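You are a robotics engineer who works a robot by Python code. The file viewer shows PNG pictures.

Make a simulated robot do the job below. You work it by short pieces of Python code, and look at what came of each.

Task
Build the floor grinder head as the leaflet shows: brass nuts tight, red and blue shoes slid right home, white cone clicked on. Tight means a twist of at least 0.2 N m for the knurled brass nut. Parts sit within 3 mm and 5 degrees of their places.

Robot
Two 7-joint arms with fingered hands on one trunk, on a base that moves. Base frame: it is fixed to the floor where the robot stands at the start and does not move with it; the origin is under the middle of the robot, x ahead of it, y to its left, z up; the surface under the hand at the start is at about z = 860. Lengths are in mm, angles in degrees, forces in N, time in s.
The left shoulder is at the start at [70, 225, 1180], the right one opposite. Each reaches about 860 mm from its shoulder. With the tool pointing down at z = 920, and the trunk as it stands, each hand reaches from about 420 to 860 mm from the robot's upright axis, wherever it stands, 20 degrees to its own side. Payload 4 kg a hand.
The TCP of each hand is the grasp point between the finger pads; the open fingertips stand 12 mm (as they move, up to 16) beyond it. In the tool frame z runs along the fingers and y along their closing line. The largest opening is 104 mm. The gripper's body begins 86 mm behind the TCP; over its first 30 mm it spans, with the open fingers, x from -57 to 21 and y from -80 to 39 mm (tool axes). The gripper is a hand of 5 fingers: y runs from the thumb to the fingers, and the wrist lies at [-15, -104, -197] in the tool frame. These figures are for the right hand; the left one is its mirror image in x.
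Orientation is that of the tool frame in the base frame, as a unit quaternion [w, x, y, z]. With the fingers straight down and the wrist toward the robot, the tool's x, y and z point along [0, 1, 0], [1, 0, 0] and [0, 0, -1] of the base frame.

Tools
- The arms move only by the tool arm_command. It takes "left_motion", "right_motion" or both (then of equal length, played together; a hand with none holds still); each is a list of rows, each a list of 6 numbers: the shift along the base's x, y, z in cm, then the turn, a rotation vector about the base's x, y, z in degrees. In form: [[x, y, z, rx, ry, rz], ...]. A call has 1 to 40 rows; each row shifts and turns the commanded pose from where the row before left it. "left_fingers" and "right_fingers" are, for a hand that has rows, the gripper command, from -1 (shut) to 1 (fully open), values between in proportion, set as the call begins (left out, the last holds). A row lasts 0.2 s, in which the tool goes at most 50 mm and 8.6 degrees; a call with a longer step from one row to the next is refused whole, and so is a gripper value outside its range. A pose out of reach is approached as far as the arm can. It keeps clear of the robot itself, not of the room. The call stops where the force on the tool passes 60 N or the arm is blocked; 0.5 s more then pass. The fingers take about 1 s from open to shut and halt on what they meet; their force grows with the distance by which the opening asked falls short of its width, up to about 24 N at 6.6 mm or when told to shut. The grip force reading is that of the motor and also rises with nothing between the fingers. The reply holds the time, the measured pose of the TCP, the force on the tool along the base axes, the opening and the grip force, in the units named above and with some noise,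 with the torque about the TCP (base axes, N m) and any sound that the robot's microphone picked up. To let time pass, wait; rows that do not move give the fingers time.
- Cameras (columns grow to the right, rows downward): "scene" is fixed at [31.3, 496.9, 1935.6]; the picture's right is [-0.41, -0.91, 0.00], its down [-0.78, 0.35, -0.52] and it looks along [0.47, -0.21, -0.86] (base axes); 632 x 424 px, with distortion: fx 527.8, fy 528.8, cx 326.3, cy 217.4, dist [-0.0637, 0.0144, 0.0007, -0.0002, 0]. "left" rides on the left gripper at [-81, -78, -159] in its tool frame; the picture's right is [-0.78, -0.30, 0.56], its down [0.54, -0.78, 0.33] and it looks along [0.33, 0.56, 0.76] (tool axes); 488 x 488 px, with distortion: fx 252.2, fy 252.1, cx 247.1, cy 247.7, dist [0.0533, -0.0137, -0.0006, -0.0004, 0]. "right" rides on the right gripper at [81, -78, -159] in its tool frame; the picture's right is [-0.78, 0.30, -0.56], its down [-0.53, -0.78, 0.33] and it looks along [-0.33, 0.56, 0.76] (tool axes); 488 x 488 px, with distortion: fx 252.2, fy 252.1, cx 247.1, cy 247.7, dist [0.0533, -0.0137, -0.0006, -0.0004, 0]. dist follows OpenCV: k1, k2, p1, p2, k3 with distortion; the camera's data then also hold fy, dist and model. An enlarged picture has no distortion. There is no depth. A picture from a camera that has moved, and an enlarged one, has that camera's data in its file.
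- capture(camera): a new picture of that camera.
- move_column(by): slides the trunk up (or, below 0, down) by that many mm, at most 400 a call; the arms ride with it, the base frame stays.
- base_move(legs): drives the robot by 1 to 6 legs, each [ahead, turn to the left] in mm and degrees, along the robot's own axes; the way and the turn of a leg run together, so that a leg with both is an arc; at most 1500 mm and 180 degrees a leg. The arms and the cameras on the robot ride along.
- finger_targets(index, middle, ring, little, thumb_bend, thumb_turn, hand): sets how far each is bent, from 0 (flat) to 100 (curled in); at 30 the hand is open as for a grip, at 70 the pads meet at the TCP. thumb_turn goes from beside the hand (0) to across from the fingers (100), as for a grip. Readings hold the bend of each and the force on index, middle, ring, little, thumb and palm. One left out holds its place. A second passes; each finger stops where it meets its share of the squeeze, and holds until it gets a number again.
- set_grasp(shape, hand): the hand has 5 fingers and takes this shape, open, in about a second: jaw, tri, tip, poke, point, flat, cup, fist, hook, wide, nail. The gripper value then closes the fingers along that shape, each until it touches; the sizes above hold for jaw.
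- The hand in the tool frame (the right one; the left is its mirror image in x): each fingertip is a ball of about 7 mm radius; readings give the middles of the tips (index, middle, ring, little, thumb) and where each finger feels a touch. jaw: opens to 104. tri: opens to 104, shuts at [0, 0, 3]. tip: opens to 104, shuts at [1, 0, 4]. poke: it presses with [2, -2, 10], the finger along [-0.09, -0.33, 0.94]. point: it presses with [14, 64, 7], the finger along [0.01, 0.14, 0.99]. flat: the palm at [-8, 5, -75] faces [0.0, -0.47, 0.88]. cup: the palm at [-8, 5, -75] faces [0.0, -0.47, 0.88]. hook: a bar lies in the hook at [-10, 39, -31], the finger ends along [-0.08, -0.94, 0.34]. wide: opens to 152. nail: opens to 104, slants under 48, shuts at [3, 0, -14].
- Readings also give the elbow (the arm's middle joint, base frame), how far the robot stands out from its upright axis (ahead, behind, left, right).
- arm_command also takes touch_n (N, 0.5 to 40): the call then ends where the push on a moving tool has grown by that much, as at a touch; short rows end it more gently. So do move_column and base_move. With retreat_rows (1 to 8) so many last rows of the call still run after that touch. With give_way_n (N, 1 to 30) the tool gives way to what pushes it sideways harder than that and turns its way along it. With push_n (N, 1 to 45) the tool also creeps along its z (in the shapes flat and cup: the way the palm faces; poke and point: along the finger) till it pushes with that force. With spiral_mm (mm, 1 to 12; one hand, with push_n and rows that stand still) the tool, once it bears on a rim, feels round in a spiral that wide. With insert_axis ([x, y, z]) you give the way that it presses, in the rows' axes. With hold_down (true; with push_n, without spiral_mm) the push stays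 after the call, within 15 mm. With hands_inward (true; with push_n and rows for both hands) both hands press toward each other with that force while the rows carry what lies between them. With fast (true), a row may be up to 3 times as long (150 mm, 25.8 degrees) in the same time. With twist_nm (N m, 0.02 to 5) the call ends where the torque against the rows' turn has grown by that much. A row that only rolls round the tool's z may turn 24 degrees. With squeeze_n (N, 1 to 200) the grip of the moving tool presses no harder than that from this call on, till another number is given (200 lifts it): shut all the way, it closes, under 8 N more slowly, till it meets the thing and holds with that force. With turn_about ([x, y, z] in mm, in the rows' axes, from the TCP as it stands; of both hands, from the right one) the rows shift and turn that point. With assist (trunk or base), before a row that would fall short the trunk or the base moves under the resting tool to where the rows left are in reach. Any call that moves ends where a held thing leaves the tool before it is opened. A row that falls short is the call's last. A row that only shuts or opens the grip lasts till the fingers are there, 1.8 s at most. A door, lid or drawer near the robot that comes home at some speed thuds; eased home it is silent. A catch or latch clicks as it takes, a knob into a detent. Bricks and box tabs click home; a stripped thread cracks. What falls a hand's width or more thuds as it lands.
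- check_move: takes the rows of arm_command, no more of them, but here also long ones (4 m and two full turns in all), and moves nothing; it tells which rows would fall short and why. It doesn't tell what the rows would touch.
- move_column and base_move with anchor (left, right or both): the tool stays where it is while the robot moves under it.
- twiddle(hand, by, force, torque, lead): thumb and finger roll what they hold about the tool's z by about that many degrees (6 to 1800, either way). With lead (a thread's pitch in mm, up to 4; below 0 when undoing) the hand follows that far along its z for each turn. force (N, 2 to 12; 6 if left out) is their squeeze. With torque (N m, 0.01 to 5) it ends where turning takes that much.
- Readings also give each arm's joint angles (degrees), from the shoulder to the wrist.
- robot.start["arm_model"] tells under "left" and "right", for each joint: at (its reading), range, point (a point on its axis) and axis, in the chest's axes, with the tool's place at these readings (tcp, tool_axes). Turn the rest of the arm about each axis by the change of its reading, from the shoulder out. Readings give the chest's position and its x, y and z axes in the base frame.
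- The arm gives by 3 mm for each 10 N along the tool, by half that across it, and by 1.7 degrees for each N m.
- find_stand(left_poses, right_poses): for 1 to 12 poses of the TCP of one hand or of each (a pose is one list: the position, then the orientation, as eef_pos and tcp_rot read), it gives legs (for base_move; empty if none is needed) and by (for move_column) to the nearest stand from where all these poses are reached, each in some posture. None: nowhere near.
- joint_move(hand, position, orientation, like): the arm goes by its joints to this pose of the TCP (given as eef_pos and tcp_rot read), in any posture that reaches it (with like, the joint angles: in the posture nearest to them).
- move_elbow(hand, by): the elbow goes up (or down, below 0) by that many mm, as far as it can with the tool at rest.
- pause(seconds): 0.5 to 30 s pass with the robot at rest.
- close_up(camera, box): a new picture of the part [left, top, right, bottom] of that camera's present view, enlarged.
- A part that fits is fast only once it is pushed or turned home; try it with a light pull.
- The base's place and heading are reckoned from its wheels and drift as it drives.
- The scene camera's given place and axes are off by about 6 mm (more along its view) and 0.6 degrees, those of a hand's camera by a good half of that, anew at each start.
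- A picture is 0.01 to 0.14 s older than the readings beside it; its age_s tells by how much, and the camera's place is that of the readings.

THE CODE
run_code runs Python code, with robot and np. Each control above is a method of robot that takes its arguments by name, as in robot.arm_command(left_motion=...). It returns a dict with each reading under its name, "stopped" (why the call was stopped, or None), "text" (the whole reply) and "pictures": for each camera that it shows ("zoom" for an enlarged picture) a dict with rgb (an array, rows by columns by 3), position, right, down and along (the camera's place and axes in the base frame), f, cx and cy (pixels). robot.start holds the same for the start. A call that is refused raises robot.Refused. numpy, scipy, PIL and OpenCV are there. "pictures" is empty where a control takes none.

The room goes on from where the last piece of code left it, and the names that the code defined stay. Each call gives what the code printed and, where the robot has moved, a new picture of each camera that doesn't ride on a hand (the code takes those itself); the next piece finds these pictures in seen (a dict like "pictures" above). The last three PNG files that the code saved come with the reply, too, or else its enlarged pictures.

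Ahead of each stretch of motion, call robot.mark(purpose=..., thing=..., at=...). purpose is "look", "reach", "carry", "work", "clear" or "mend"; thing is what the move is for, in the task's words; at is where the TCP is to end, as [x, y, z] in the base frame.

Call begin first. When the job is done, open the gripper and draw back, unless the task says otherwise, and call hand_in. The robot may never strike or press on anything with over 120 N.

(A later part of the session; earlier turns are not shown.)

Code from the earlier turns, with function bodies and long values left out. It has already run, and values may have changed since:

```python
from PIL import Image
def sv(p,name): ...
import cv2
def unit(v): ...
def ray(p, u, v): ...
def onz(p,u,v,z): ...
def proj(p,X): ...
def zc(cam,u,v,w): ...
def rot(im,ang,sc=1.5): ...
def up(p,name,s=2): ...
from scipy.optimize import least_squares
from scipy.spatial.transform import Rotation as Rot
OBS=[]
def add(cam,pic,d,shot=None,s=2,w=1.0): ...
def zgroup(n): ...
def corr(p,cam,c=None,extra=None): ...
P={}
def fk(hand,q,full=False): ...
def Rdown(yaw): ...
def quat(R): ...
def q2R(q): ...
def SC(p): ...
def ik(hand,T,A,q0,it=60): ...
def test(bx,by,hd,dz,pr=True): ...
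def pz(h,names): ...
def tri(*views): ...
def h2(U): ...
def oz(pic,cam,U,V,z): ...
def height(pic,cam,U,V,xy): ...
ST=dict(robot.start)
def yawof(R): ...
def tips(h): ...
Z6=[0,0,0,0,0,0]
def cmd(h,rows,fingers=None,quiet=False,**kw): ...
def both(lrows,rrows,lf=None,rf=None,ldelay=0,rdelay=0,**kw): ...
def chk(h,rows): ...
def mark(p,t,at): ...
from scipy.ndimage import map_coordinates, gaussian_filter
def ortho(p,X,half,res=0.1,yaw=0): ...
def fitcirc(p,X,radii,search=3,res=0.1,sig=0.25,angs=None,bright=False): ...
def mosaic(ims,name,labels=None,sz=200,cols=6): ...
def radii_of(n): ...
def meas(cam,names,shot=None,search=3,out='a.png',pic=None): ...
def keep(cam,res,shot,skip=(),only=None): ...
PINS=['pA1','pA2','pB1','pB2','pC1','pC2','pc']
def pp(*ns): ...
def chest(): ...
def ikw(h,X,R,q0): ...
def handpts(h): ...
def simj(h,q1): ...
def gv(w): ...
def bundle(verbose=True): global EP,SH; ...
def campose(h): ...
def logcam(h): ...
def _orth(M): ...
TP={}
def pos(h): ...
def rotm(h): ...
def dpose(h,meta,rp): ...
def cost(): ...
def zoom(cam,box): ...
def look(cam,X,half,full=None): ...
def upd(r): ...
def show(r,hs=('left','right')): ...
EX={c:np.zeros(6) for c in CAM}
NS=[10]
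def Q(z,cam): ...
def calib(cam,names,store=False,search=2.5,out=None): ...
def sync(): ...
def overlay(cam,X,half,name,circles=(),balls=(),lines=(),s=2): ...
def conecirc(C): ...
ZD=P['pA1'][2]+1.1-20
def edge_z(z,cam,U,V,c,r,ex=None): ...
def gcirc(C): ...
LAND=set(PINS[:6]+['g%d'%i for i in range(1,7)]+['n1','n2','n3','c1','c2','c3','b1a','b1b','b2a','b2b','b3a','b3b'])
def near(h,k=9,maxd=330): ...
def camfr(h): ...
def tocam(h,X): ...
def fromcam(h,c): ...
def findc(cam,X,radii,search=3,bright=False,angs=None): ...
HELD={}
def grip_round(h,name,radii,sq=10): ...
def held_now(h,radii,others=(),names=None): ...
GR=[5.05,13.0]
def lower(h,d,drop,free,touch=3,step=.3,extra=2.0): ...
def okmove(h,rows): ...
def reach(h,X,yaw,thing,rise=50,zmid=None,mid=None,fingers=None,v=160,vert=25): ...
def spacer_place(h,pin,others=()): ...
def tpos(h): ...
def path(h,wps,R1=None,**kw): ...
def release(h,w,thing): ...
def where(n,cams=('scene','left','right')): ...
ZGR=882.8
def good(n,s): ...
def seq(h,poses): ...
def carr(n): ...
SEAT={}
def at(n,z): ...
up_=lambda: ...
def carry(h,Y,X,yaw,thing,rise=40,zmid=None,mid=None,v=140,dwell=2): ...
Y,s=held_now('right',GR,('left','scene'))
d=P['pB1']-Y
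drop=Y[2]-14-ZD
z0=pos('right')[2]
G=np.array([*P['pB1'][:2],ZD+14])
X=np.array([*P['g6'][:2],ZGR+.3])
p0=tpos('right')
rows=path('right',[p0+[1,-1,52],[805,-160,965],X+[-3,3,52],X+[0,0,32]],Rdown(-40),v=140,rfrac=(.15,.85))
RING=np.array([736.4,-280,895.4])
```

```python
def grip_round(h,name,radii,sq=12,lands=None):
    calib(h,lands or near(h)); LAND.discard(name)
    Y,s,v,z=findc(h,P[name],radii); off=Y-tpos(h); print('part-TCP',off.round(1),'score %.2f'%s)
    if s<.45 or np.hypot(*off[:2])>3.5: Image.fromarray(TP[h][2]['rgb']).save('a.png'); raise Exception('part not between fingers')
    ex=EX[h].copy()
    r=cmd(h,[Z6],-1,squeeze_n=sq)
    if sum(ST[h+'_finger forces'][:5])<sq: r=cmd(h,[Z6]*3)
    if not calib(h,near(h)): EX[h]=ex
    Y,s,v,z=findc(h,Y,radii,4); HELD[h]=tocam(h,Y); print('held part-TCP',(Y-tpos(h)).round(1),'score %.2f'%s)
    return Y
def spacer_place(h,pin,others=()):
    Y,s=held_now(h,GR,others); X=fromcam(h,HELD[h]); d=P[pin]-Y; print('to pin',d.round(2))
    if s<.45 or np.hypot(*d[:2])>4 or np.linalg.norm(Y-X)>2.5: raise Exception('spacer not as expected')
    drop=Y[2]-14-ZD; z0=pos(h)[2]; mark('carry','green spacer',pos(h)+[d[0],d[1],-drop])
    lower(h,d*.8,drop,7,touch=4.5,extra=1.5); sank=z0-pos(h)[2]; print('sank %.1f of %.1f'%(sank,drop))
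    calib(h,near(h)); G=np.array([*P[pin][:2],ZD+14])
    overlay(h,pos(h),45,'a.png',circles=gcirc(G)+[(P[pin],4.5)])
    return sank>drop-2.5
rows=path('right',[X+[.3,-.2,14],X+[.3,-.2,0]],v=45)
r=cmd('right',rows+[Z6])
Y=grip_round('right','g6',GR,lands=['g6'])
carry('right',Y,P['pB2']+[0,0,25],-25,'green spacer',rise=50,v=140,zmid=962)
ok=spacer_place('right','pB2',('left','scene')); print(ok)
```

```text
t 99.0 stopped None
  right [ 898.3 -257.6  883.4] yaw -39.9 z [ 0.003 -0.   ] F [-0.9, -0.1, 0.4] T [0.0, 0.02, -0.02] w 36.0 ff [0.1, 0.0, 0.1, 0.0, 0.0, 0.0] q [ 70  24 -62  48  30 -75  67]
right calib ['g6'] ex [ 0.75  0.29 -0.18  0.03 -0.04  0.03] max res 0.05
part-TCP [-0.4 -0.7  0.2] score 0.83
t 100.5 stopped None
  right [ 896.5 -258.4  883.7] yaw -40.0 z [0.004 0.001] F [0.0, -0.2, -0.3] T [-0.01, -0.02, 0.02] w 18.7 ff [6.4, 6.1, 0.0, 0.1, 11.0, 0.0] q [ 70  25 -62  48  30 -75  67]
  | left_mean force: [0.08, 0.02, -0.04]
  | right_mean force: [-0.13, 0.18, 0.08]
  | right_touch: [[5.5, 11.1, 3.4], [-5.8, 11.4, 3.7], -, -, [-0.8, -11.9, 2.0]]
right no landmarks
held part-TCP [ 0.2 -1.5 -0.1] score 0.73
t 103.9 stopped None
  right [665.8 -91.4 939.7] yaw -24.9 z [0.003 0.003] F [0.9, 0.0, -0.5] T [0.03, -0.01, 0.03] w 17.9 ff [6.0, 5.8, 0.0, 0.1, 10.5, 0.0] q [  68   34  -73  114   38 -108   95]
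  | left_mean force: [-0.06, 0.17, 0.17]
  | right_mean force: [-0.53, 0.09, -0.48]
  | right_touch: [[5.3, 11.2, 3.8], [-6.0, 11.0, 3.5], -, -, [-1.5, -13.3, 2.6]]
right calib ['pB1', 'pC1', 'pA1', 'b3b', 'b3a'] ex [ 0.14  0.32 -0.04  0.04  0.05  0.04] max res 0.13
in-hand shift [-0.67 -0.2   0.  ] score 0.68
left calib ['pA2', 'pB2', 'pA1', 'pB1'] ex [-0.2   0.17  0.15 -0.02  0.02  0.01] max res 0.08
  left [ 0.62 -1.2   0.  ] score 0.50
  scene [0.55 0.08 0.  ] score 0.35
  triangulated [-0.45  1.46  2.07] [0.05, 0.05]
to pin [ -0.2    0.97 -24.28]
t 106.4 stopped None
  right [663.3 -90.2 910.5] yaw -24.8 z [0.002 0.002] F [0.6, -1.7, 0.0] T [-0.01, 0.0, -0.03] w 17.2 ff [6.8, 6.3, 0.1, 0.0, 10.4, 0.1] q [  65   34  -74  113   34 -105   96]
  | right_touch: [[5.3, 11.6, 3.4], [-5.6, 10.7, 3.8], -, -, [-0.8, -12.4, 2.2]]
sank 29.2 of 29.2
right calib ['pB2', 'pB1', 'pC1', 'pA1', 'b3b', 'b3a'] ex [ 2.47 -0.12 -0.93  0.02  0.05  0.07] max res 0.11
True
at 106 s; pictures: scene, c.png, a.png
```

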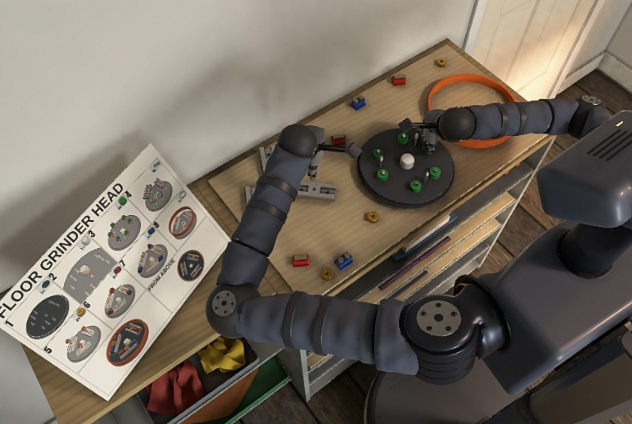

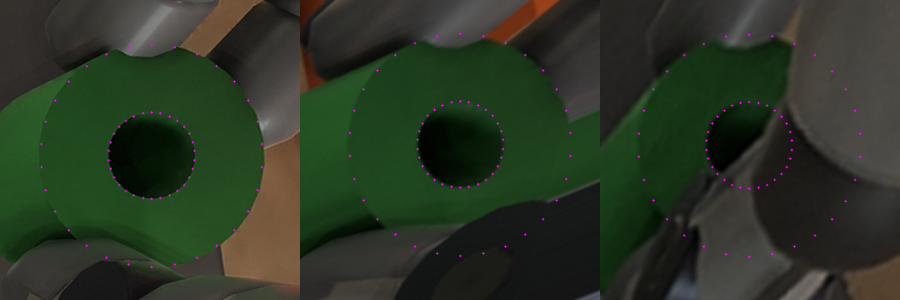

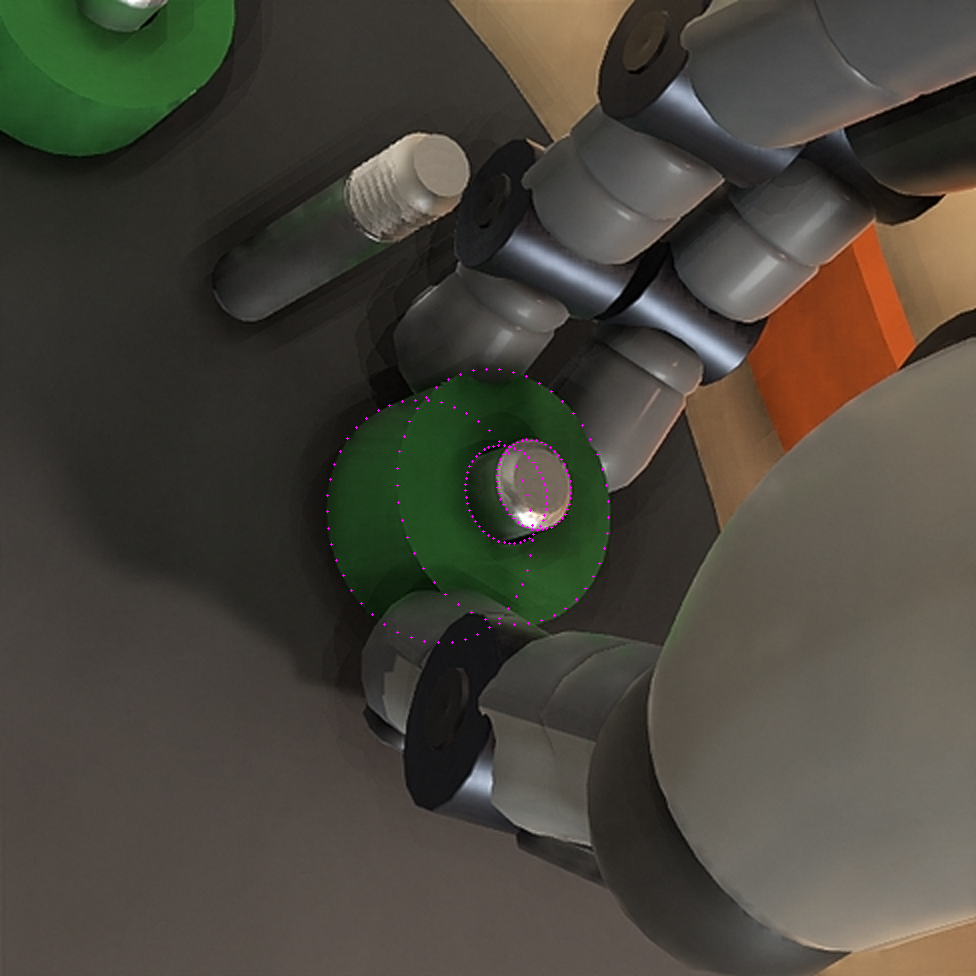

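```python
release('right',40,'green spacer')
from scipy.optimize import minimize
def seg(a,b,step=1.5):
    a=np.array(a,float);b=np.array(b,float);n=max(2,int(np.linalg.norm(b-a)/step)); t=(np.arange(n)+.5)/n
    return a+np.outer(t,b-a),np.tile(unit(b-a),(n,1))
def circ(c,r,n=24):
    t=np.arange(n)*2*np.pi/n; return np.array(c)+r*np.stack([np.cos(t),np.sin(t),0*t],1),np.stack([-np.sin(t),np.cos(t),0*t],1)
def pose2(x): return Rot.from_euler('ZYX',[x[3],x[4],x[5]],degrees=True).as_matrix()
def carrier_model(cam_local,L=52,W=20,S=9.6,B=14,Fz=-8):
    E=[circ([0,0,0],4.8,36)]
    for s in(1,-1):
        E+=[seg([-L,s*W,0],[L,s*W,0]),seg([s*B,-S,0],[s*B,S,0])]
        for t in(1,-1): E+=[seg([t*B,s*S,0],[t*L,s*S,0]),seg([t*L,s*S,0],[t*L,s*W,0],1)]
        c,tg=circ([s*32,0,Fz],5.15,30); d=cam_local-c; k=np.abs(c[:,1]+d[:,1]/d[:,2]*-Fz)<S; k&=s*(c[:,0]+d[:,0]/d[:,2]*-Fz)>B; E.append((c[k],tg[k]))
        if s*cam_local[1]>W+15: E.append(seg([-L,s*W,-16],[L,s*W,-16]))
        if s*cam_local[0]>L+15: E.append(seg([s*L,-W,-16],[s*L,W,-16]))
    return np.vstack([e[0] for e in E]),np.vstack([e[1] for e in E])
def fitmodel(model,x0,views,free=(0,1,2,3,4,5),pri=(3,3,1.5,4,1.5,1.5),sigs=(1.0,.5,.22),out=None):
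    x=np.array(x0,float); free=list(free); pri=np.array(pri,float)
    for sg in sigs:
        D=[]
        for q in views:
            M,T=model(pose2(x).T@(q['position']-x[:3])); W=M@pose2(x).T+x[:3]
            pxmm=q['f']/((x[:3]-q['position'])@q['along']); s=max(.8,sg*pxmm)
            f=np.sqrt(q['rgb'].astype(np.float32)+5)
            gx=np.stack([gaussian_filter(f[...,k],s,order=(0,1)) for k in range(3)],-1)*s; gy=np.stack([gaussian_filter(f[...,k],s,order=(1,0)) for k in range(3)],-1)*s
            t2=proj(q,W+.2*T@pose2(x).T)-proj(q,W); t2/=np.linalg.norm(t2,axis=1,keepdims=True)+1e-9
            D.append((q,M,gx,gy,np.stack([-t2[:,1],t2[:,0]],1)))
        def sc(y):
            xx=x.copy(); xx[free]=y; R=pose2(xx); tot=0
            for q,M,gx,gy,n in D:
                uv=proj(q,M@R.T+xx[:3]); co=[uv[:,1],uv[:,0]]
                v=np.stack([map_coordinates(gx[...,k],co,order=1)*n[:,0]+map_coordinates(gy[...,k],co,order=1)*n[:,1] for k in range(3)],1)
                tot+=np.sqrt(np.linalg.norm(v,axis=1)+.02).sum()
            return -tot+1.0*(((xx-x0)/pri)**2).sum()
        y0=x[free]; sim=np.vstack([y0]+[y0+np.eye(len(free))[i]*sg*1.2 for i in range(len(free))])
        res=minimize(sc,y0,method='Nelder-Mead',options=dict(initial_simplex=sim,xatol=.01,fatol=.01,maxiter=900)); x[free]=res.x
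    if out: drawmodel(model,x,views,out)
    return x,-res.fun/sum(len(d[1]) for d in D)
def drawmodel(model,x,views,out,extra=()):
    ims=[]
    for q in views:
        M,T=model(pose2(x).T@(q['position']-x[:3])); s=700/q['rgb'].shape[0]; im=cv2.resize(q['rgb'],None,fx=s,fy=s,interpolation=cv2.INTER_CUBIC)
        for u,v in proj(q,M@pose2(x).T+x[:3]): cv2.circle(im,(int(round((u+.5)*s-.5)),int(round((v+.5)*s-.5))),1,(255,0,255),-1)
        for W in extra:
            for u,v in proj(q,W): cv2.circle(im,(int(round((u+.5)*s-.5)),int(round((v+.5)*s-.5))),1,(0,255,255),-1)
        ims.append(im[:700,max(0,(im.shape[1]-760)//2):][:,:760])
    Image.fromarray(np.hstack(ims)).save(out)
def views(cams,X,half):
    V=[]
    for c in cams:
        z=look(c,X,half)
        if z is not None: V.append(Q(z,c))
    return V
calib('left',near('left',12))
CAR={}
for n in ('c3','c1'):
    x,s=fitmodel(carrier_model,np.array([*P[n],carr(n),0,0]),views(['left','scene'],P[n],56),out='a.png' if n=='c3' else 'b.png'); print(n,x.round(2),round(s,2),P[n].round(2),carr(n)); CAR[n]=x
```

```text
right calib ['pB2', 'pB1', 'pC1', 'pA1', 'b3b', 'b3a'] ex [ 2.55 -0.08 -0.96  0.02  0.05  0.06] max res 0.15
left calib ['c3', 'c1', 'pA2', 'pA1'] ex [-0.3   0.06  0.44  0.02  0.02  0.04] max res 0.19
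c3 [678.28 213.26 884.52  58.01  -0.46   0.03] 0.91 [678.11 213.36 885.  ] 57.85543763108427
c1 [699.28 356.56 884.15 -16.23  -0.7    0.22] 0.67 [699.2  356.22 885.  ] -15.771248684004991
at 108 s; pictures: scene, a.png, b.png
```

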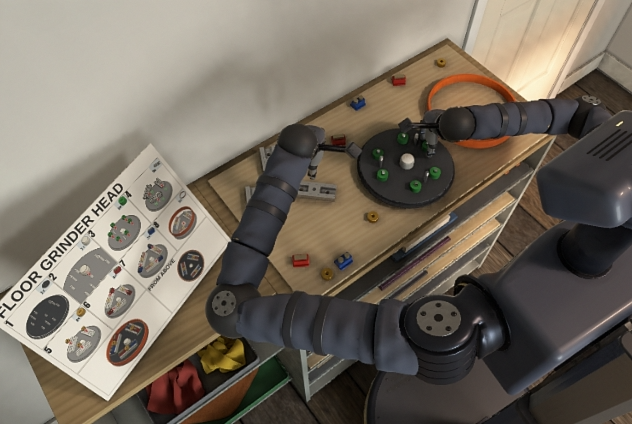

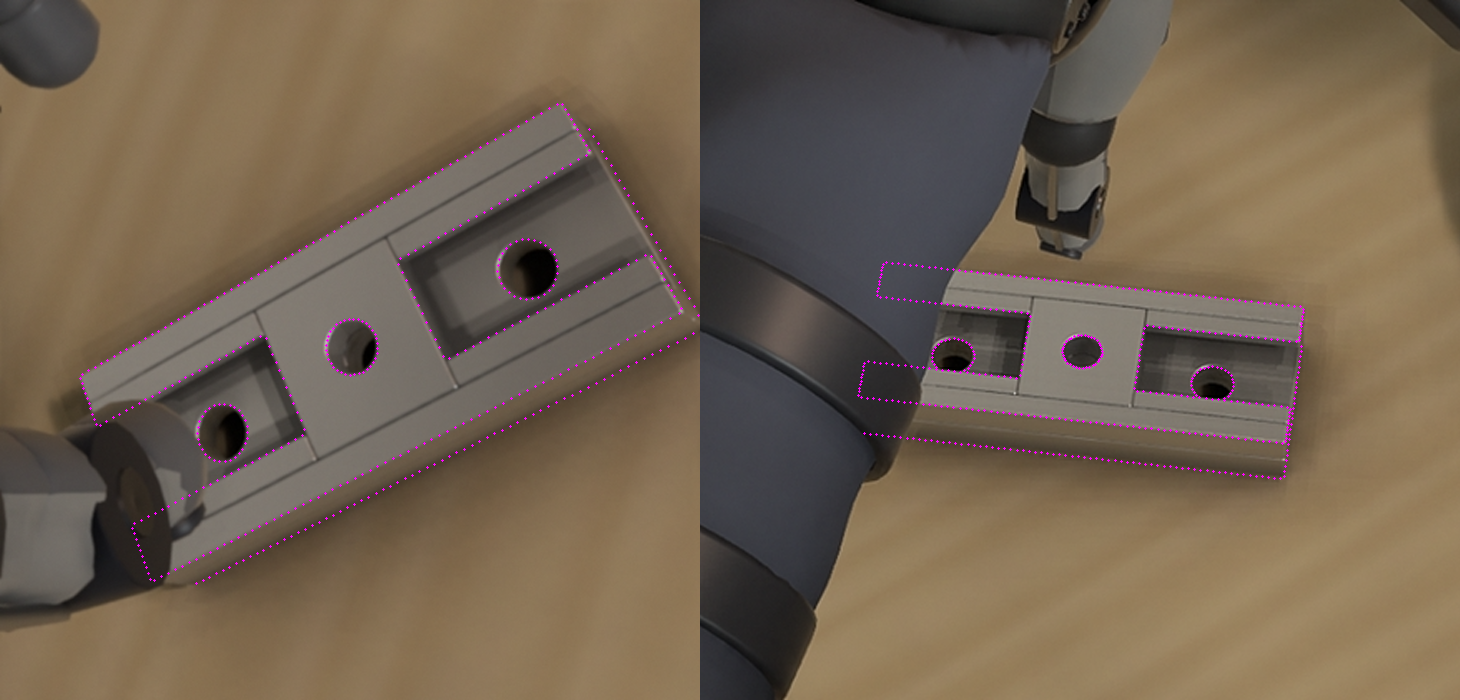

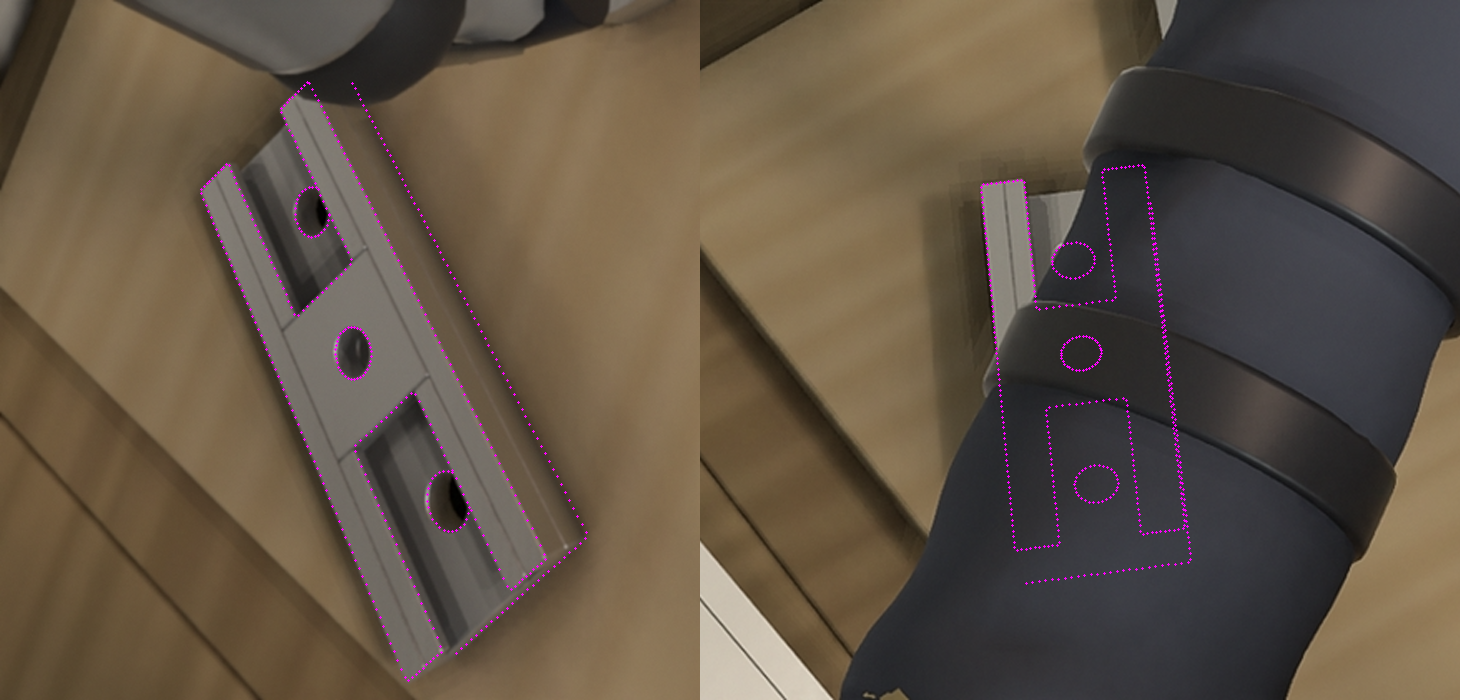

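```python
X=np.array([*CAR['c3'][:2],882.6]); mark('reach','grey carrier',X)
pr=tpos('right')
rrows=path('right',[pr+[0,-2,55],[690,-190,1010],[705,-270,1040]],Rdown(55),v=130,w=40,rfrac=(.25,1))
lrows=path('left',[X+[0,0,40],X],Rdown(-32),v=70)
okmove('left',lrows); okmove('right',rrows)
r=both(lrows,rrows+[Z6],lf=gv(56),ldelay=max(0,len(rrows)-len(lrows)))
calib('right',[n for n in LAND if n[0] in 'pn'],True); calib('left',near('left'),True)
x,s=fitmodel(carrier_model,CAR['c3'],views(['left'],P['c3'],56),free=(0,1,3),out='a.png'); print(x.round(2),s,(x[:3]-tpos('left')).round(1))
up(TP['right'][2],'b.png')
```

```text
t 111.7 stopped None
  left [677.8 213.8 882.2] yaw -32.2 z [-0.001  0.003] F [0.1, -0.7, 0.1] T [0.0, 0.0, 0.03] w 54.8 ff [0.0, 0.1, 0.0, 0.0, 0.1, 0.0] q [ 60  48 -68 101  62 -57  14]
  right [ 704.  -269.2 1041.2] yaw 54.9 z [0.004 0.002] F [0.6, -0.3, 0.1] T [-0.04, 0.01, -0.01] w 39.2 ff [0.0, 0.0, 0.1, 0.1, 0.0, 0.0] q [ 73  66 -58  93  99 -73 -26]
right calib ['pC1', 'pB2', 'pA1', 'pB1'] ex [ 0.42  1.51 -0.74 -0.08  0.06 -0.58] max res 0.33
left calib ['c1', 'pA2', 'pA1'] ex [ 0.95 -0.29  0.78  0.02 -0.02 -0.  ] max res 0.18
[678.42 213.31 884.52  57.92  -0.46   0.03] 0.573167749625171 [-0.4 -0.3  1.5]
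at 112 s; pictures: scene, a.png, b.png
```

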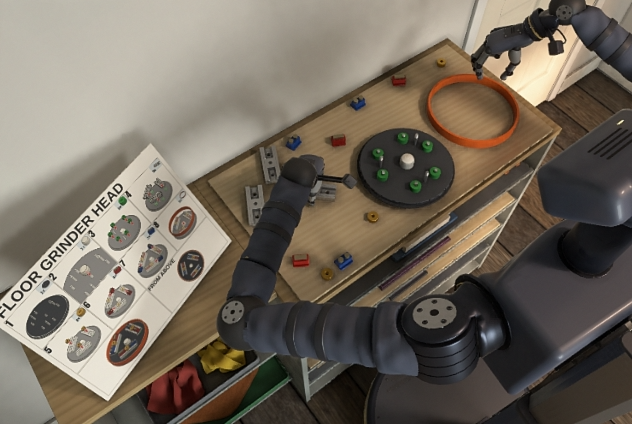

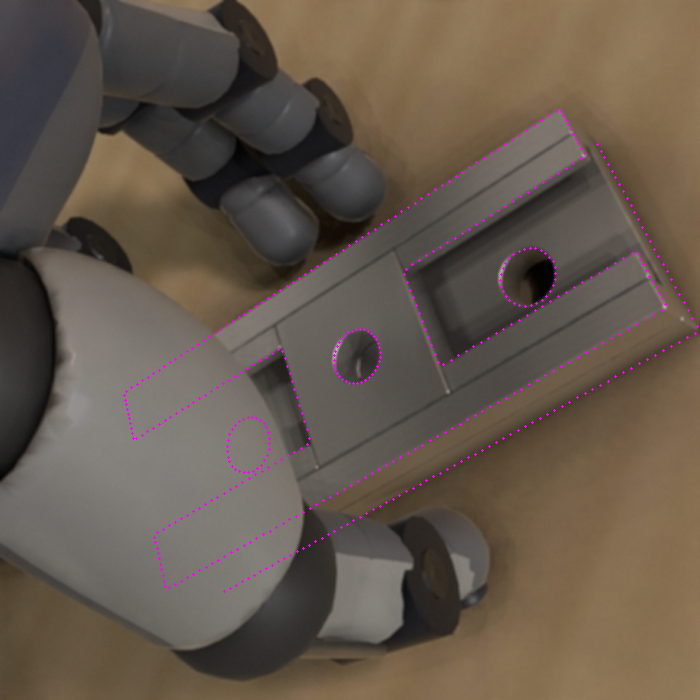

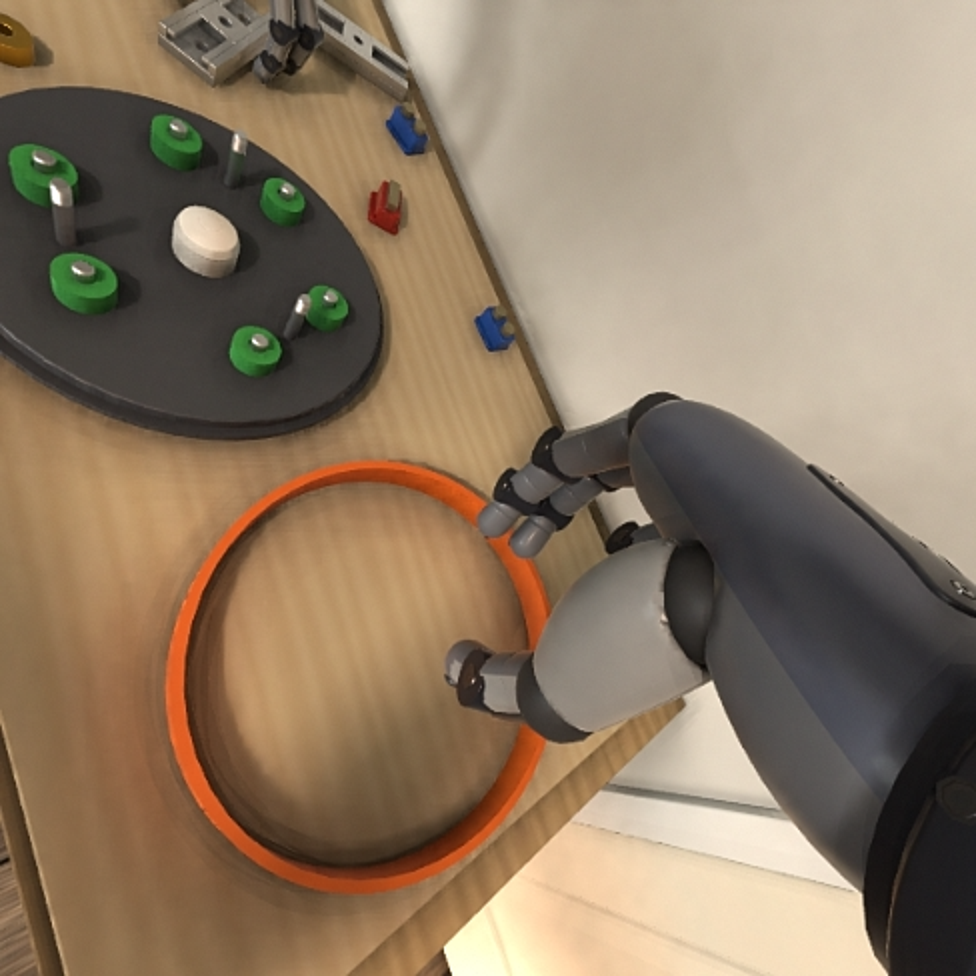

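```python
bad='right'+str(NS[0]-1); print(bad,sum(o[5]==bad for o in OBS)); OBS[:]=[o for o in OBS if o[5]!=bad]
mS=meas('scene',PINS[:6],search=2,out=None)
def calib(cam,names,store=False,search=3.5,out=None):
    import io,contextlib
    with contextlib.redirect_stdout(io.StringIO()): m=meas(cam,names,search=search,out=out)
    m={n:v for n,v in m.items() if good(n,v[3])}
    if not m: EX[cam]=np.zeros(6); print(cam,'no landmarks'); return m
    def res(x):
        return np.concatenate([(onz(corr(v[0],cam,extra=x),*v[1],P[n][2])-P[n])[:2]/.2 for n,v in m.items()]+[x/np.array([1,1,1,.12,.12,.12])])
    s=least_squares(res,np.zeros(6),loss='soft_l1'); EX[cam]=s.x
    print(cam,'calib',' '.join(m),'ex',s.x.round(2),'max res %.2f'%(np.abs(res(s.x)[:-6]).max()*.2))
    if store: NS[0]+=1; keep(cam,m,cam+str(NS[0]) if cam!='scene' else 'scene0')
    return m
def x2T(x): return x[:3].copy(),pose2(x)
def T2x(t,R): return np.concatenate([t,Rot.from_matrix(R).as_euler('ZYX',degrees=True)])
def hold(h,x):
    o,A=camfr(h); HELD[h]=(A.T@(x[:3]-o),A.T@pose2(x))
def heldx(h):
    o,A=camfr(h); return T2x(o+A@HELD[h][0],A@HELD[h][1])
def grip_model(h,model,x,half,sq,names=()):
    for n in names: LAND.discard(n)
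    ex=EX[h].copy(); r=cmd(h,[Z6],-1,squeeze_n=sq)
    if sum(ST[h+'_finger forces'][:5])<sq: r=cmd(h,[Z6]*3)
    if not calib(h,near(h)): EX[h]=ex
    x2,s=fitmodel(model,x,views([h],x[:3],half),free=(0,1,3),out='a.png'); hold(h,x2); print('gripped',x2.round(2),'moved',(x2-x).round(2),'score %.2f'%s,'rel',(x2[:3]-tpos(h)).round(1))
    return x2
def wrap(a,p=180): return (a+p/2)%p-p/2
CAR['c3'][4:]=0; CAR['c3'][2]=885
x=grip_model('left',carrier_model,CAR['c3'],56,16,['c3'])
m,ang=SEAT['B']; dy=wrap(ang-x[3]); print('turn',dy)
ZSTUD=P['sB'][2]
r=carry('left',x[:3],np.array([m[0],m[1],ZSTUD+16+7]),yawof(rotm('left'))+dy,'grey carrier',rise=55,zmid=975,v=130)
calib('left',near('left')); calib('right',[n for n in LAND if n[0] in 'pn'])
xp=heldx('left'); x,s=fitmodel(carrier_model,xp,views(['left','right'],xp[:3],56),out='b.png'); print('pred',xp.round(2),'fit',x.round(2),s,'seat',m.round(2),ang)
```

```text
right16 4
scene pA1[-0.1  0. ] pA2[-0.1  0.1] pB1[-0.1 -0.1] pB2[-0.2  0. ] pC1[-0.4  0. ] pC2[-0.2  0.1]
t 113.0 stopped None
  left [678.  214.  882.1] yaw -32.2 z [-0.002  0.003] F [-0.3, -0.4, -0.2] T [0.03, 0.0, 0.04] w 36.7 ff [6.2, 5.5, 0.0, 0.1, 11.7, 0.1] q [ 60  48 -68 101  62 -57  14]
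  | left_mean force: [-0.15, -0.04, 0.0]
  | left_touch: [[-8.5, 20.1, 4.0], [9.0, 19.7, 3.6], -, -, [-0.2, -20.6, 3.5]]
  | right_mean force: [-0.07, -0.04, -0.17]
left calib c1 pA2 pA1 ex [ 0.57 -0.26 -0.23  0.05  0.03 -0.01] max res 0.10
gripped [677.15 213.89 885.    57.82   0.     0.  ] moved [-1.13  0.63  0.   -0.18  0.    0.  ] score 0.56 rel [-1.3  0.   3.2]
turn -15.61663118960459
t 116.5 stopped None
  left [691.  -70.8 954.2] yaw -47.6 z [ 0.004 -0.001] F [-0.8, 1.4, -0.8] T [0.03, 0.0, 0.01] w 33.6 ff [8.0, 6.9, 0.1, 0.0, 15.0, 0.0] q [ 73   8 -73  83  59 -67  20]
  | left_mean force: [-0.37, -0.24, -1.35]
  | left_touch: [[-9.4, 18.9, 3.8], [9.0, 19.1, 3.9], -, -, [-0.3, -20.4, 2.6]]
  | right_mean force: [0.3, -0.42, 0.12]
left calib pA1 pC1 pC2 ex [ 0.22 -0.5   0.03 -0.03 -0.    0.01] max res 0.06
right calib pC1 pA2 n2 pC2 ex [ 0.26 -1.11 -1.35  0.01  0.15  0.01] max res 0.32
pred [689.94 -70.96 957.4   42.48   0.01  -0.44] fit [690.24 -71.05 956.82  42.09   0.04   0.16] 0.8356776029817911 seat [689.38 -69.98 915.21] 42.20525445779767
at 117 s; pictures: scene, a.png, b.png
```

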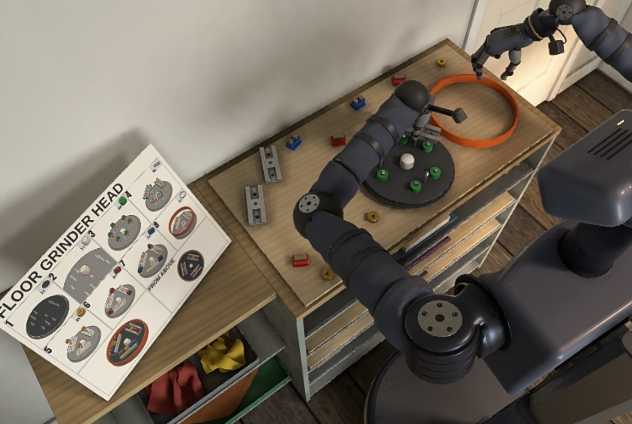

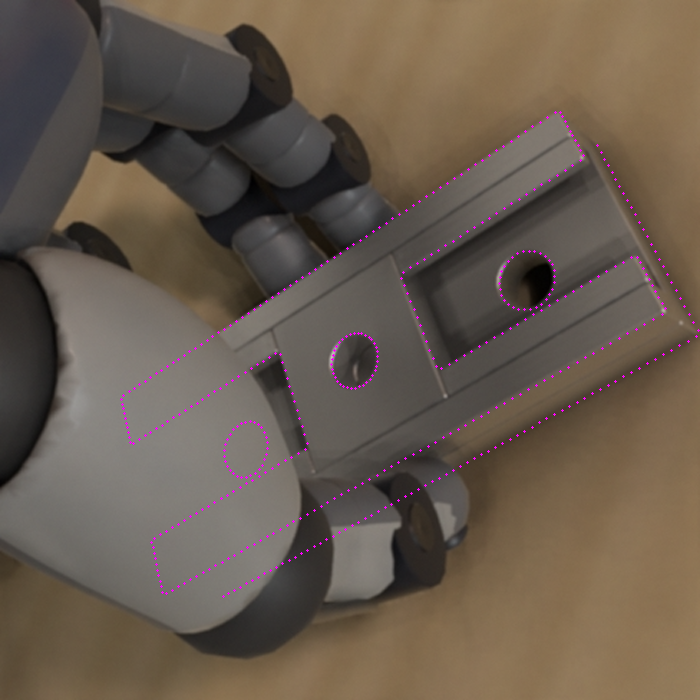

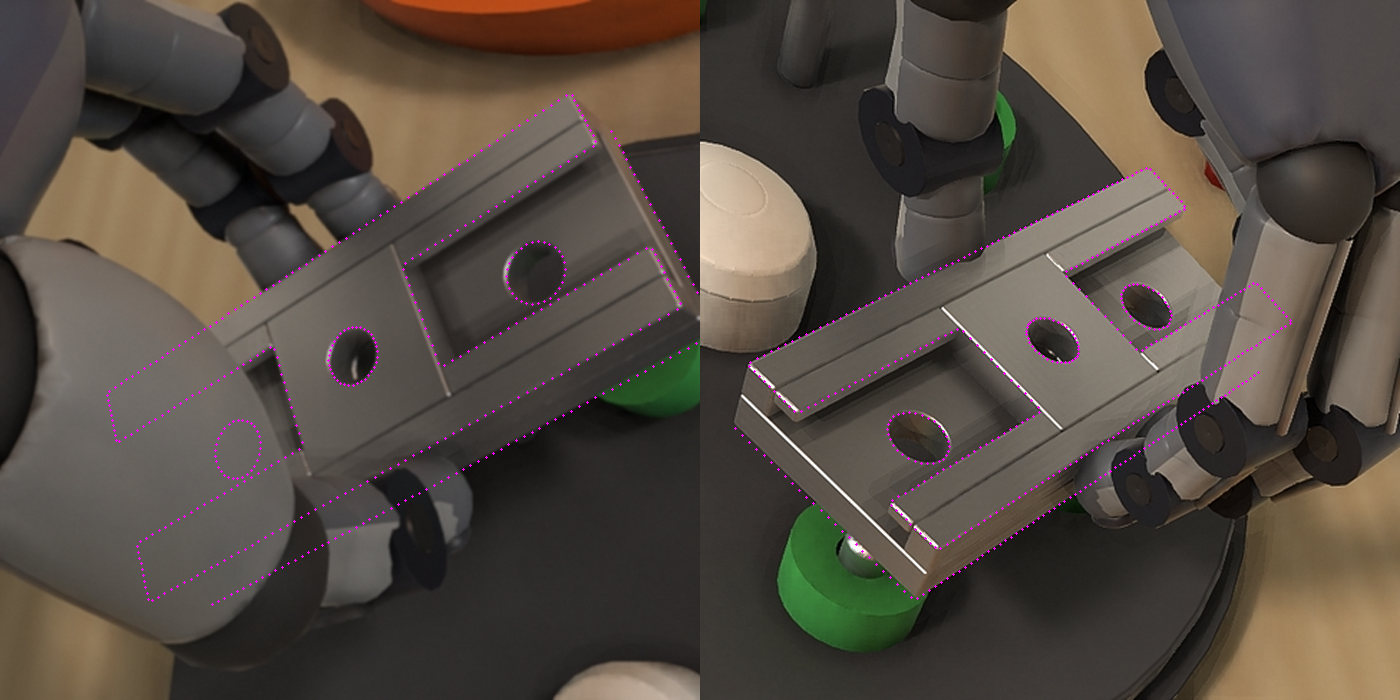

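```python
def carrier_down(h,k,x,cams):
    m,ang=SEAT[k]; d=(m-x[:3])*.85; dy=wrap(ang-x[3]); drop=x[2]-(ZD+29.6); z0=tpos(h)[2]
    mark('carry','grey carrier',pos(h)+[d[0],d[1],-drop])
    rows=[[d[0]/10*.6,d[1]/10*.6,-.2,0,0,dy*.6],[d[0]/10*.4,d[1]/10*.4,-.2,0,0,dy*.4]]; rest=drop-4+1.5; n=int(np.ceil(rest/2.8)); rows+=[[0,0,-rest/10/n,0,0,0]]*n
    r=cmd(h,[[float(v) for v in r_] for r_ in rows],touch_n=6)
    for c in cams:
        if c!='scene': calib(c,near(c) if c==h else [n for n in LAND if n[0] in 'pn'])
    xp=heldx(h); x2,s=fitmodel(carrier_model,xp,views(cams,xp[:3],56),out='b.png'); print('sank %.1f of %.1f'%(z0-tpos(h)[2],drop),'fit',x2.round(2),'seat',m.round(2),round(ang,2))
    return x2
x=carrier_down('left','B',x,['left','right'])
```

```text
t 119.5 stopped None
  left [689.1 -69.5 923. ] yaw -47.6 z [ 0.005 -0.003] F [-0.3, 0.0, 0.8] T [0.02, 0.02, 0.0] w 33.6 ff [8.0, 7.0, 0.0, 0.1, 15.2, 0.1] q [ 72   8 -76  83  58 -64  20]
  | left_touch: [[-9.2, 19.4, 4.3], [8.7, 19.3, 4.4], -, -, [-0.3, -20.1, 2.9]]
left calib pA1 pC1 ex [ 1.23 -1.11 -0.32 -0.05 -0.02  0.01] max res 0.06
right calib pC1 pA2 n2 pC2 ex [ 0.2  -1.12 -1.34  0.02  0.13 -0.01] max res 0.33
sank 31.5 of 30.9 fit [689.21 -70.49 925.46  42.12   0.05  -0.07] seat [689.38 -69.98 915.21] 42.21
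at 119 s; pictures: scene, b.png
```

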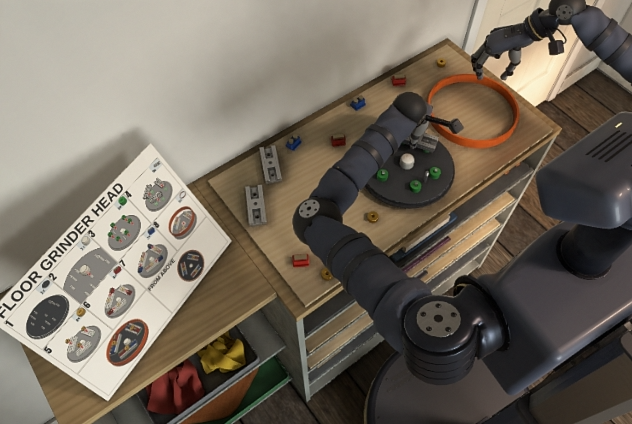

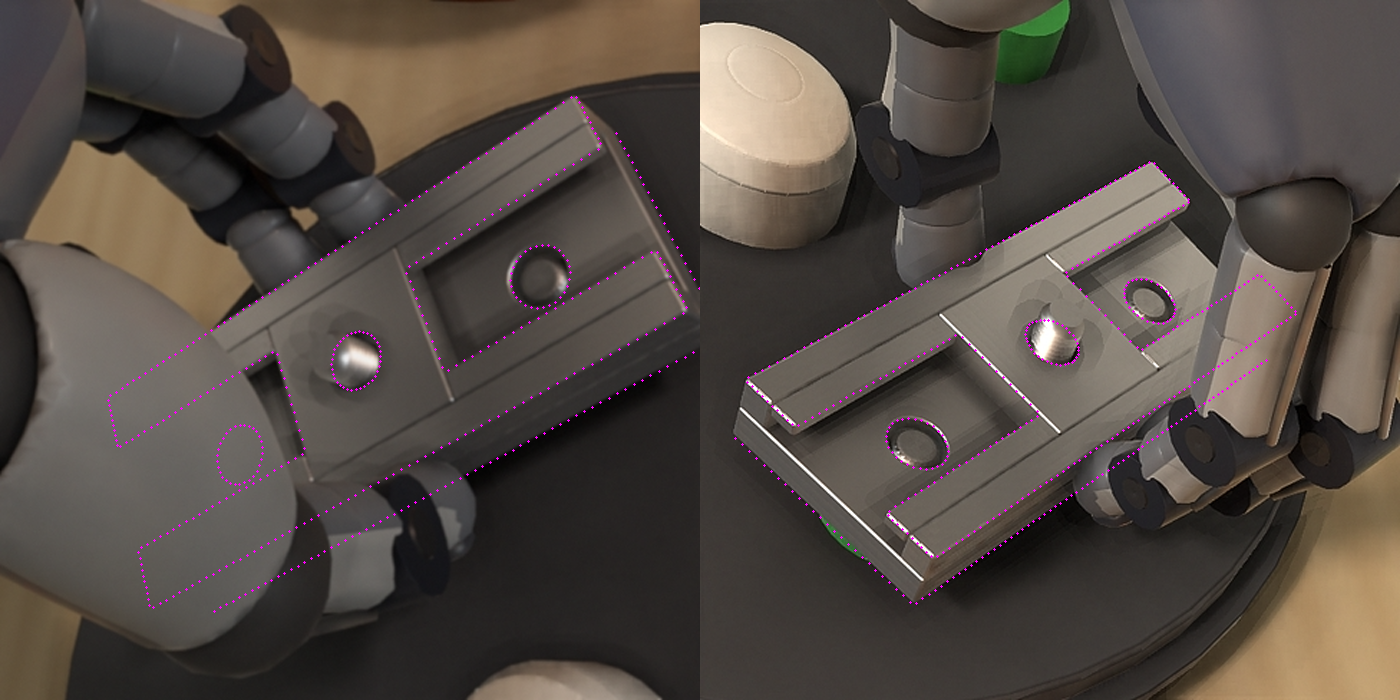

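```python
for n in ('pB1','pB2'): LAND.discard(n)
release('left',54,'grey carrier')
assert where('c2')
CAR['c2']=np.array([*P['c2'],carr('c2'),0,0]); CAR['c1']=np.array([*P['c1'],carr('c1'),0,0])
X=np.array([*P['c2'][:2],882.6]); mark('reach','grey carrier',X)
p0=tpos('left')
rows=path('left',[p0+[0,2,50],[735,100,985],X+[-6,-15,70],X+[0,0,36]],Rdown(carr('c2')+90),v=130,w=33,rfrac=(.12,.92)); okmove('left',rows); print(len(rows))
r=cmd('left',rows+[Z6]*2); print(ST['left_elbow'])
calib('left',near('left'))
x,s=fitmodel(carrier_model,CAR['c2'],views(['left','scene'],P['c2'],56),free=(0,1,3),out='a.png'); print(x.round(2),s,(X-tpos('left')).round(1))
calib('right',[n for n in LAND if n[0] in 'pn'])
xb,s=fitmodel(carrier_model,np.array([*SEAT['B'][0][:2],925.5,SEAT['B'][1],0,0]),views(['right','scene'],P['sB'],56),out='b.png'); print(xb.round(2),s)
```

```text
left calib pC1 pA1 ex [ 1.26 -1.22 -0.87 -0.06 -0.01 -0.01] max res 0.06
c2 seen by scene [0.1 0.1]
24
t 126.4 stopped None
  left [795.5 281.2 916.7] yaw 77.2 z [ 0.001 -0.003] F [0.1, 0.6, -0.2] T [0.03, -0.03, -0.03] w 54.1 ff [0.0, 0.1, 0.0, 0.1, 0.0, 0.0] q [  74   15  -69   54   32 -104  102]
  | left_mean force: [0.26, -0.01, -0.3]
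  | right_mean force: [0.05, -0.34, 0.25]
[485.3, 330.6, 1101.4]
left calib b2a b2b ex [-0.9   0.81 -0.03  0.03  0.03 -0.01] max res 0.12
[795.94 279.57 885.   -13.53   0.     0.  ] 0.8407991222849228 [  1.7  -2.6 -34.2]
right calib pC1 pA2 n2 pA1 pC2 ex [ 0.16 -1.13 -1.2   0.01  0.13  0.  ] max res 0.28
[688.94 -70.55 924.8   42.21  -0.17   0.39] 1.2526943869106686
at 126 s; pictures: scene, a.png, b.png
```

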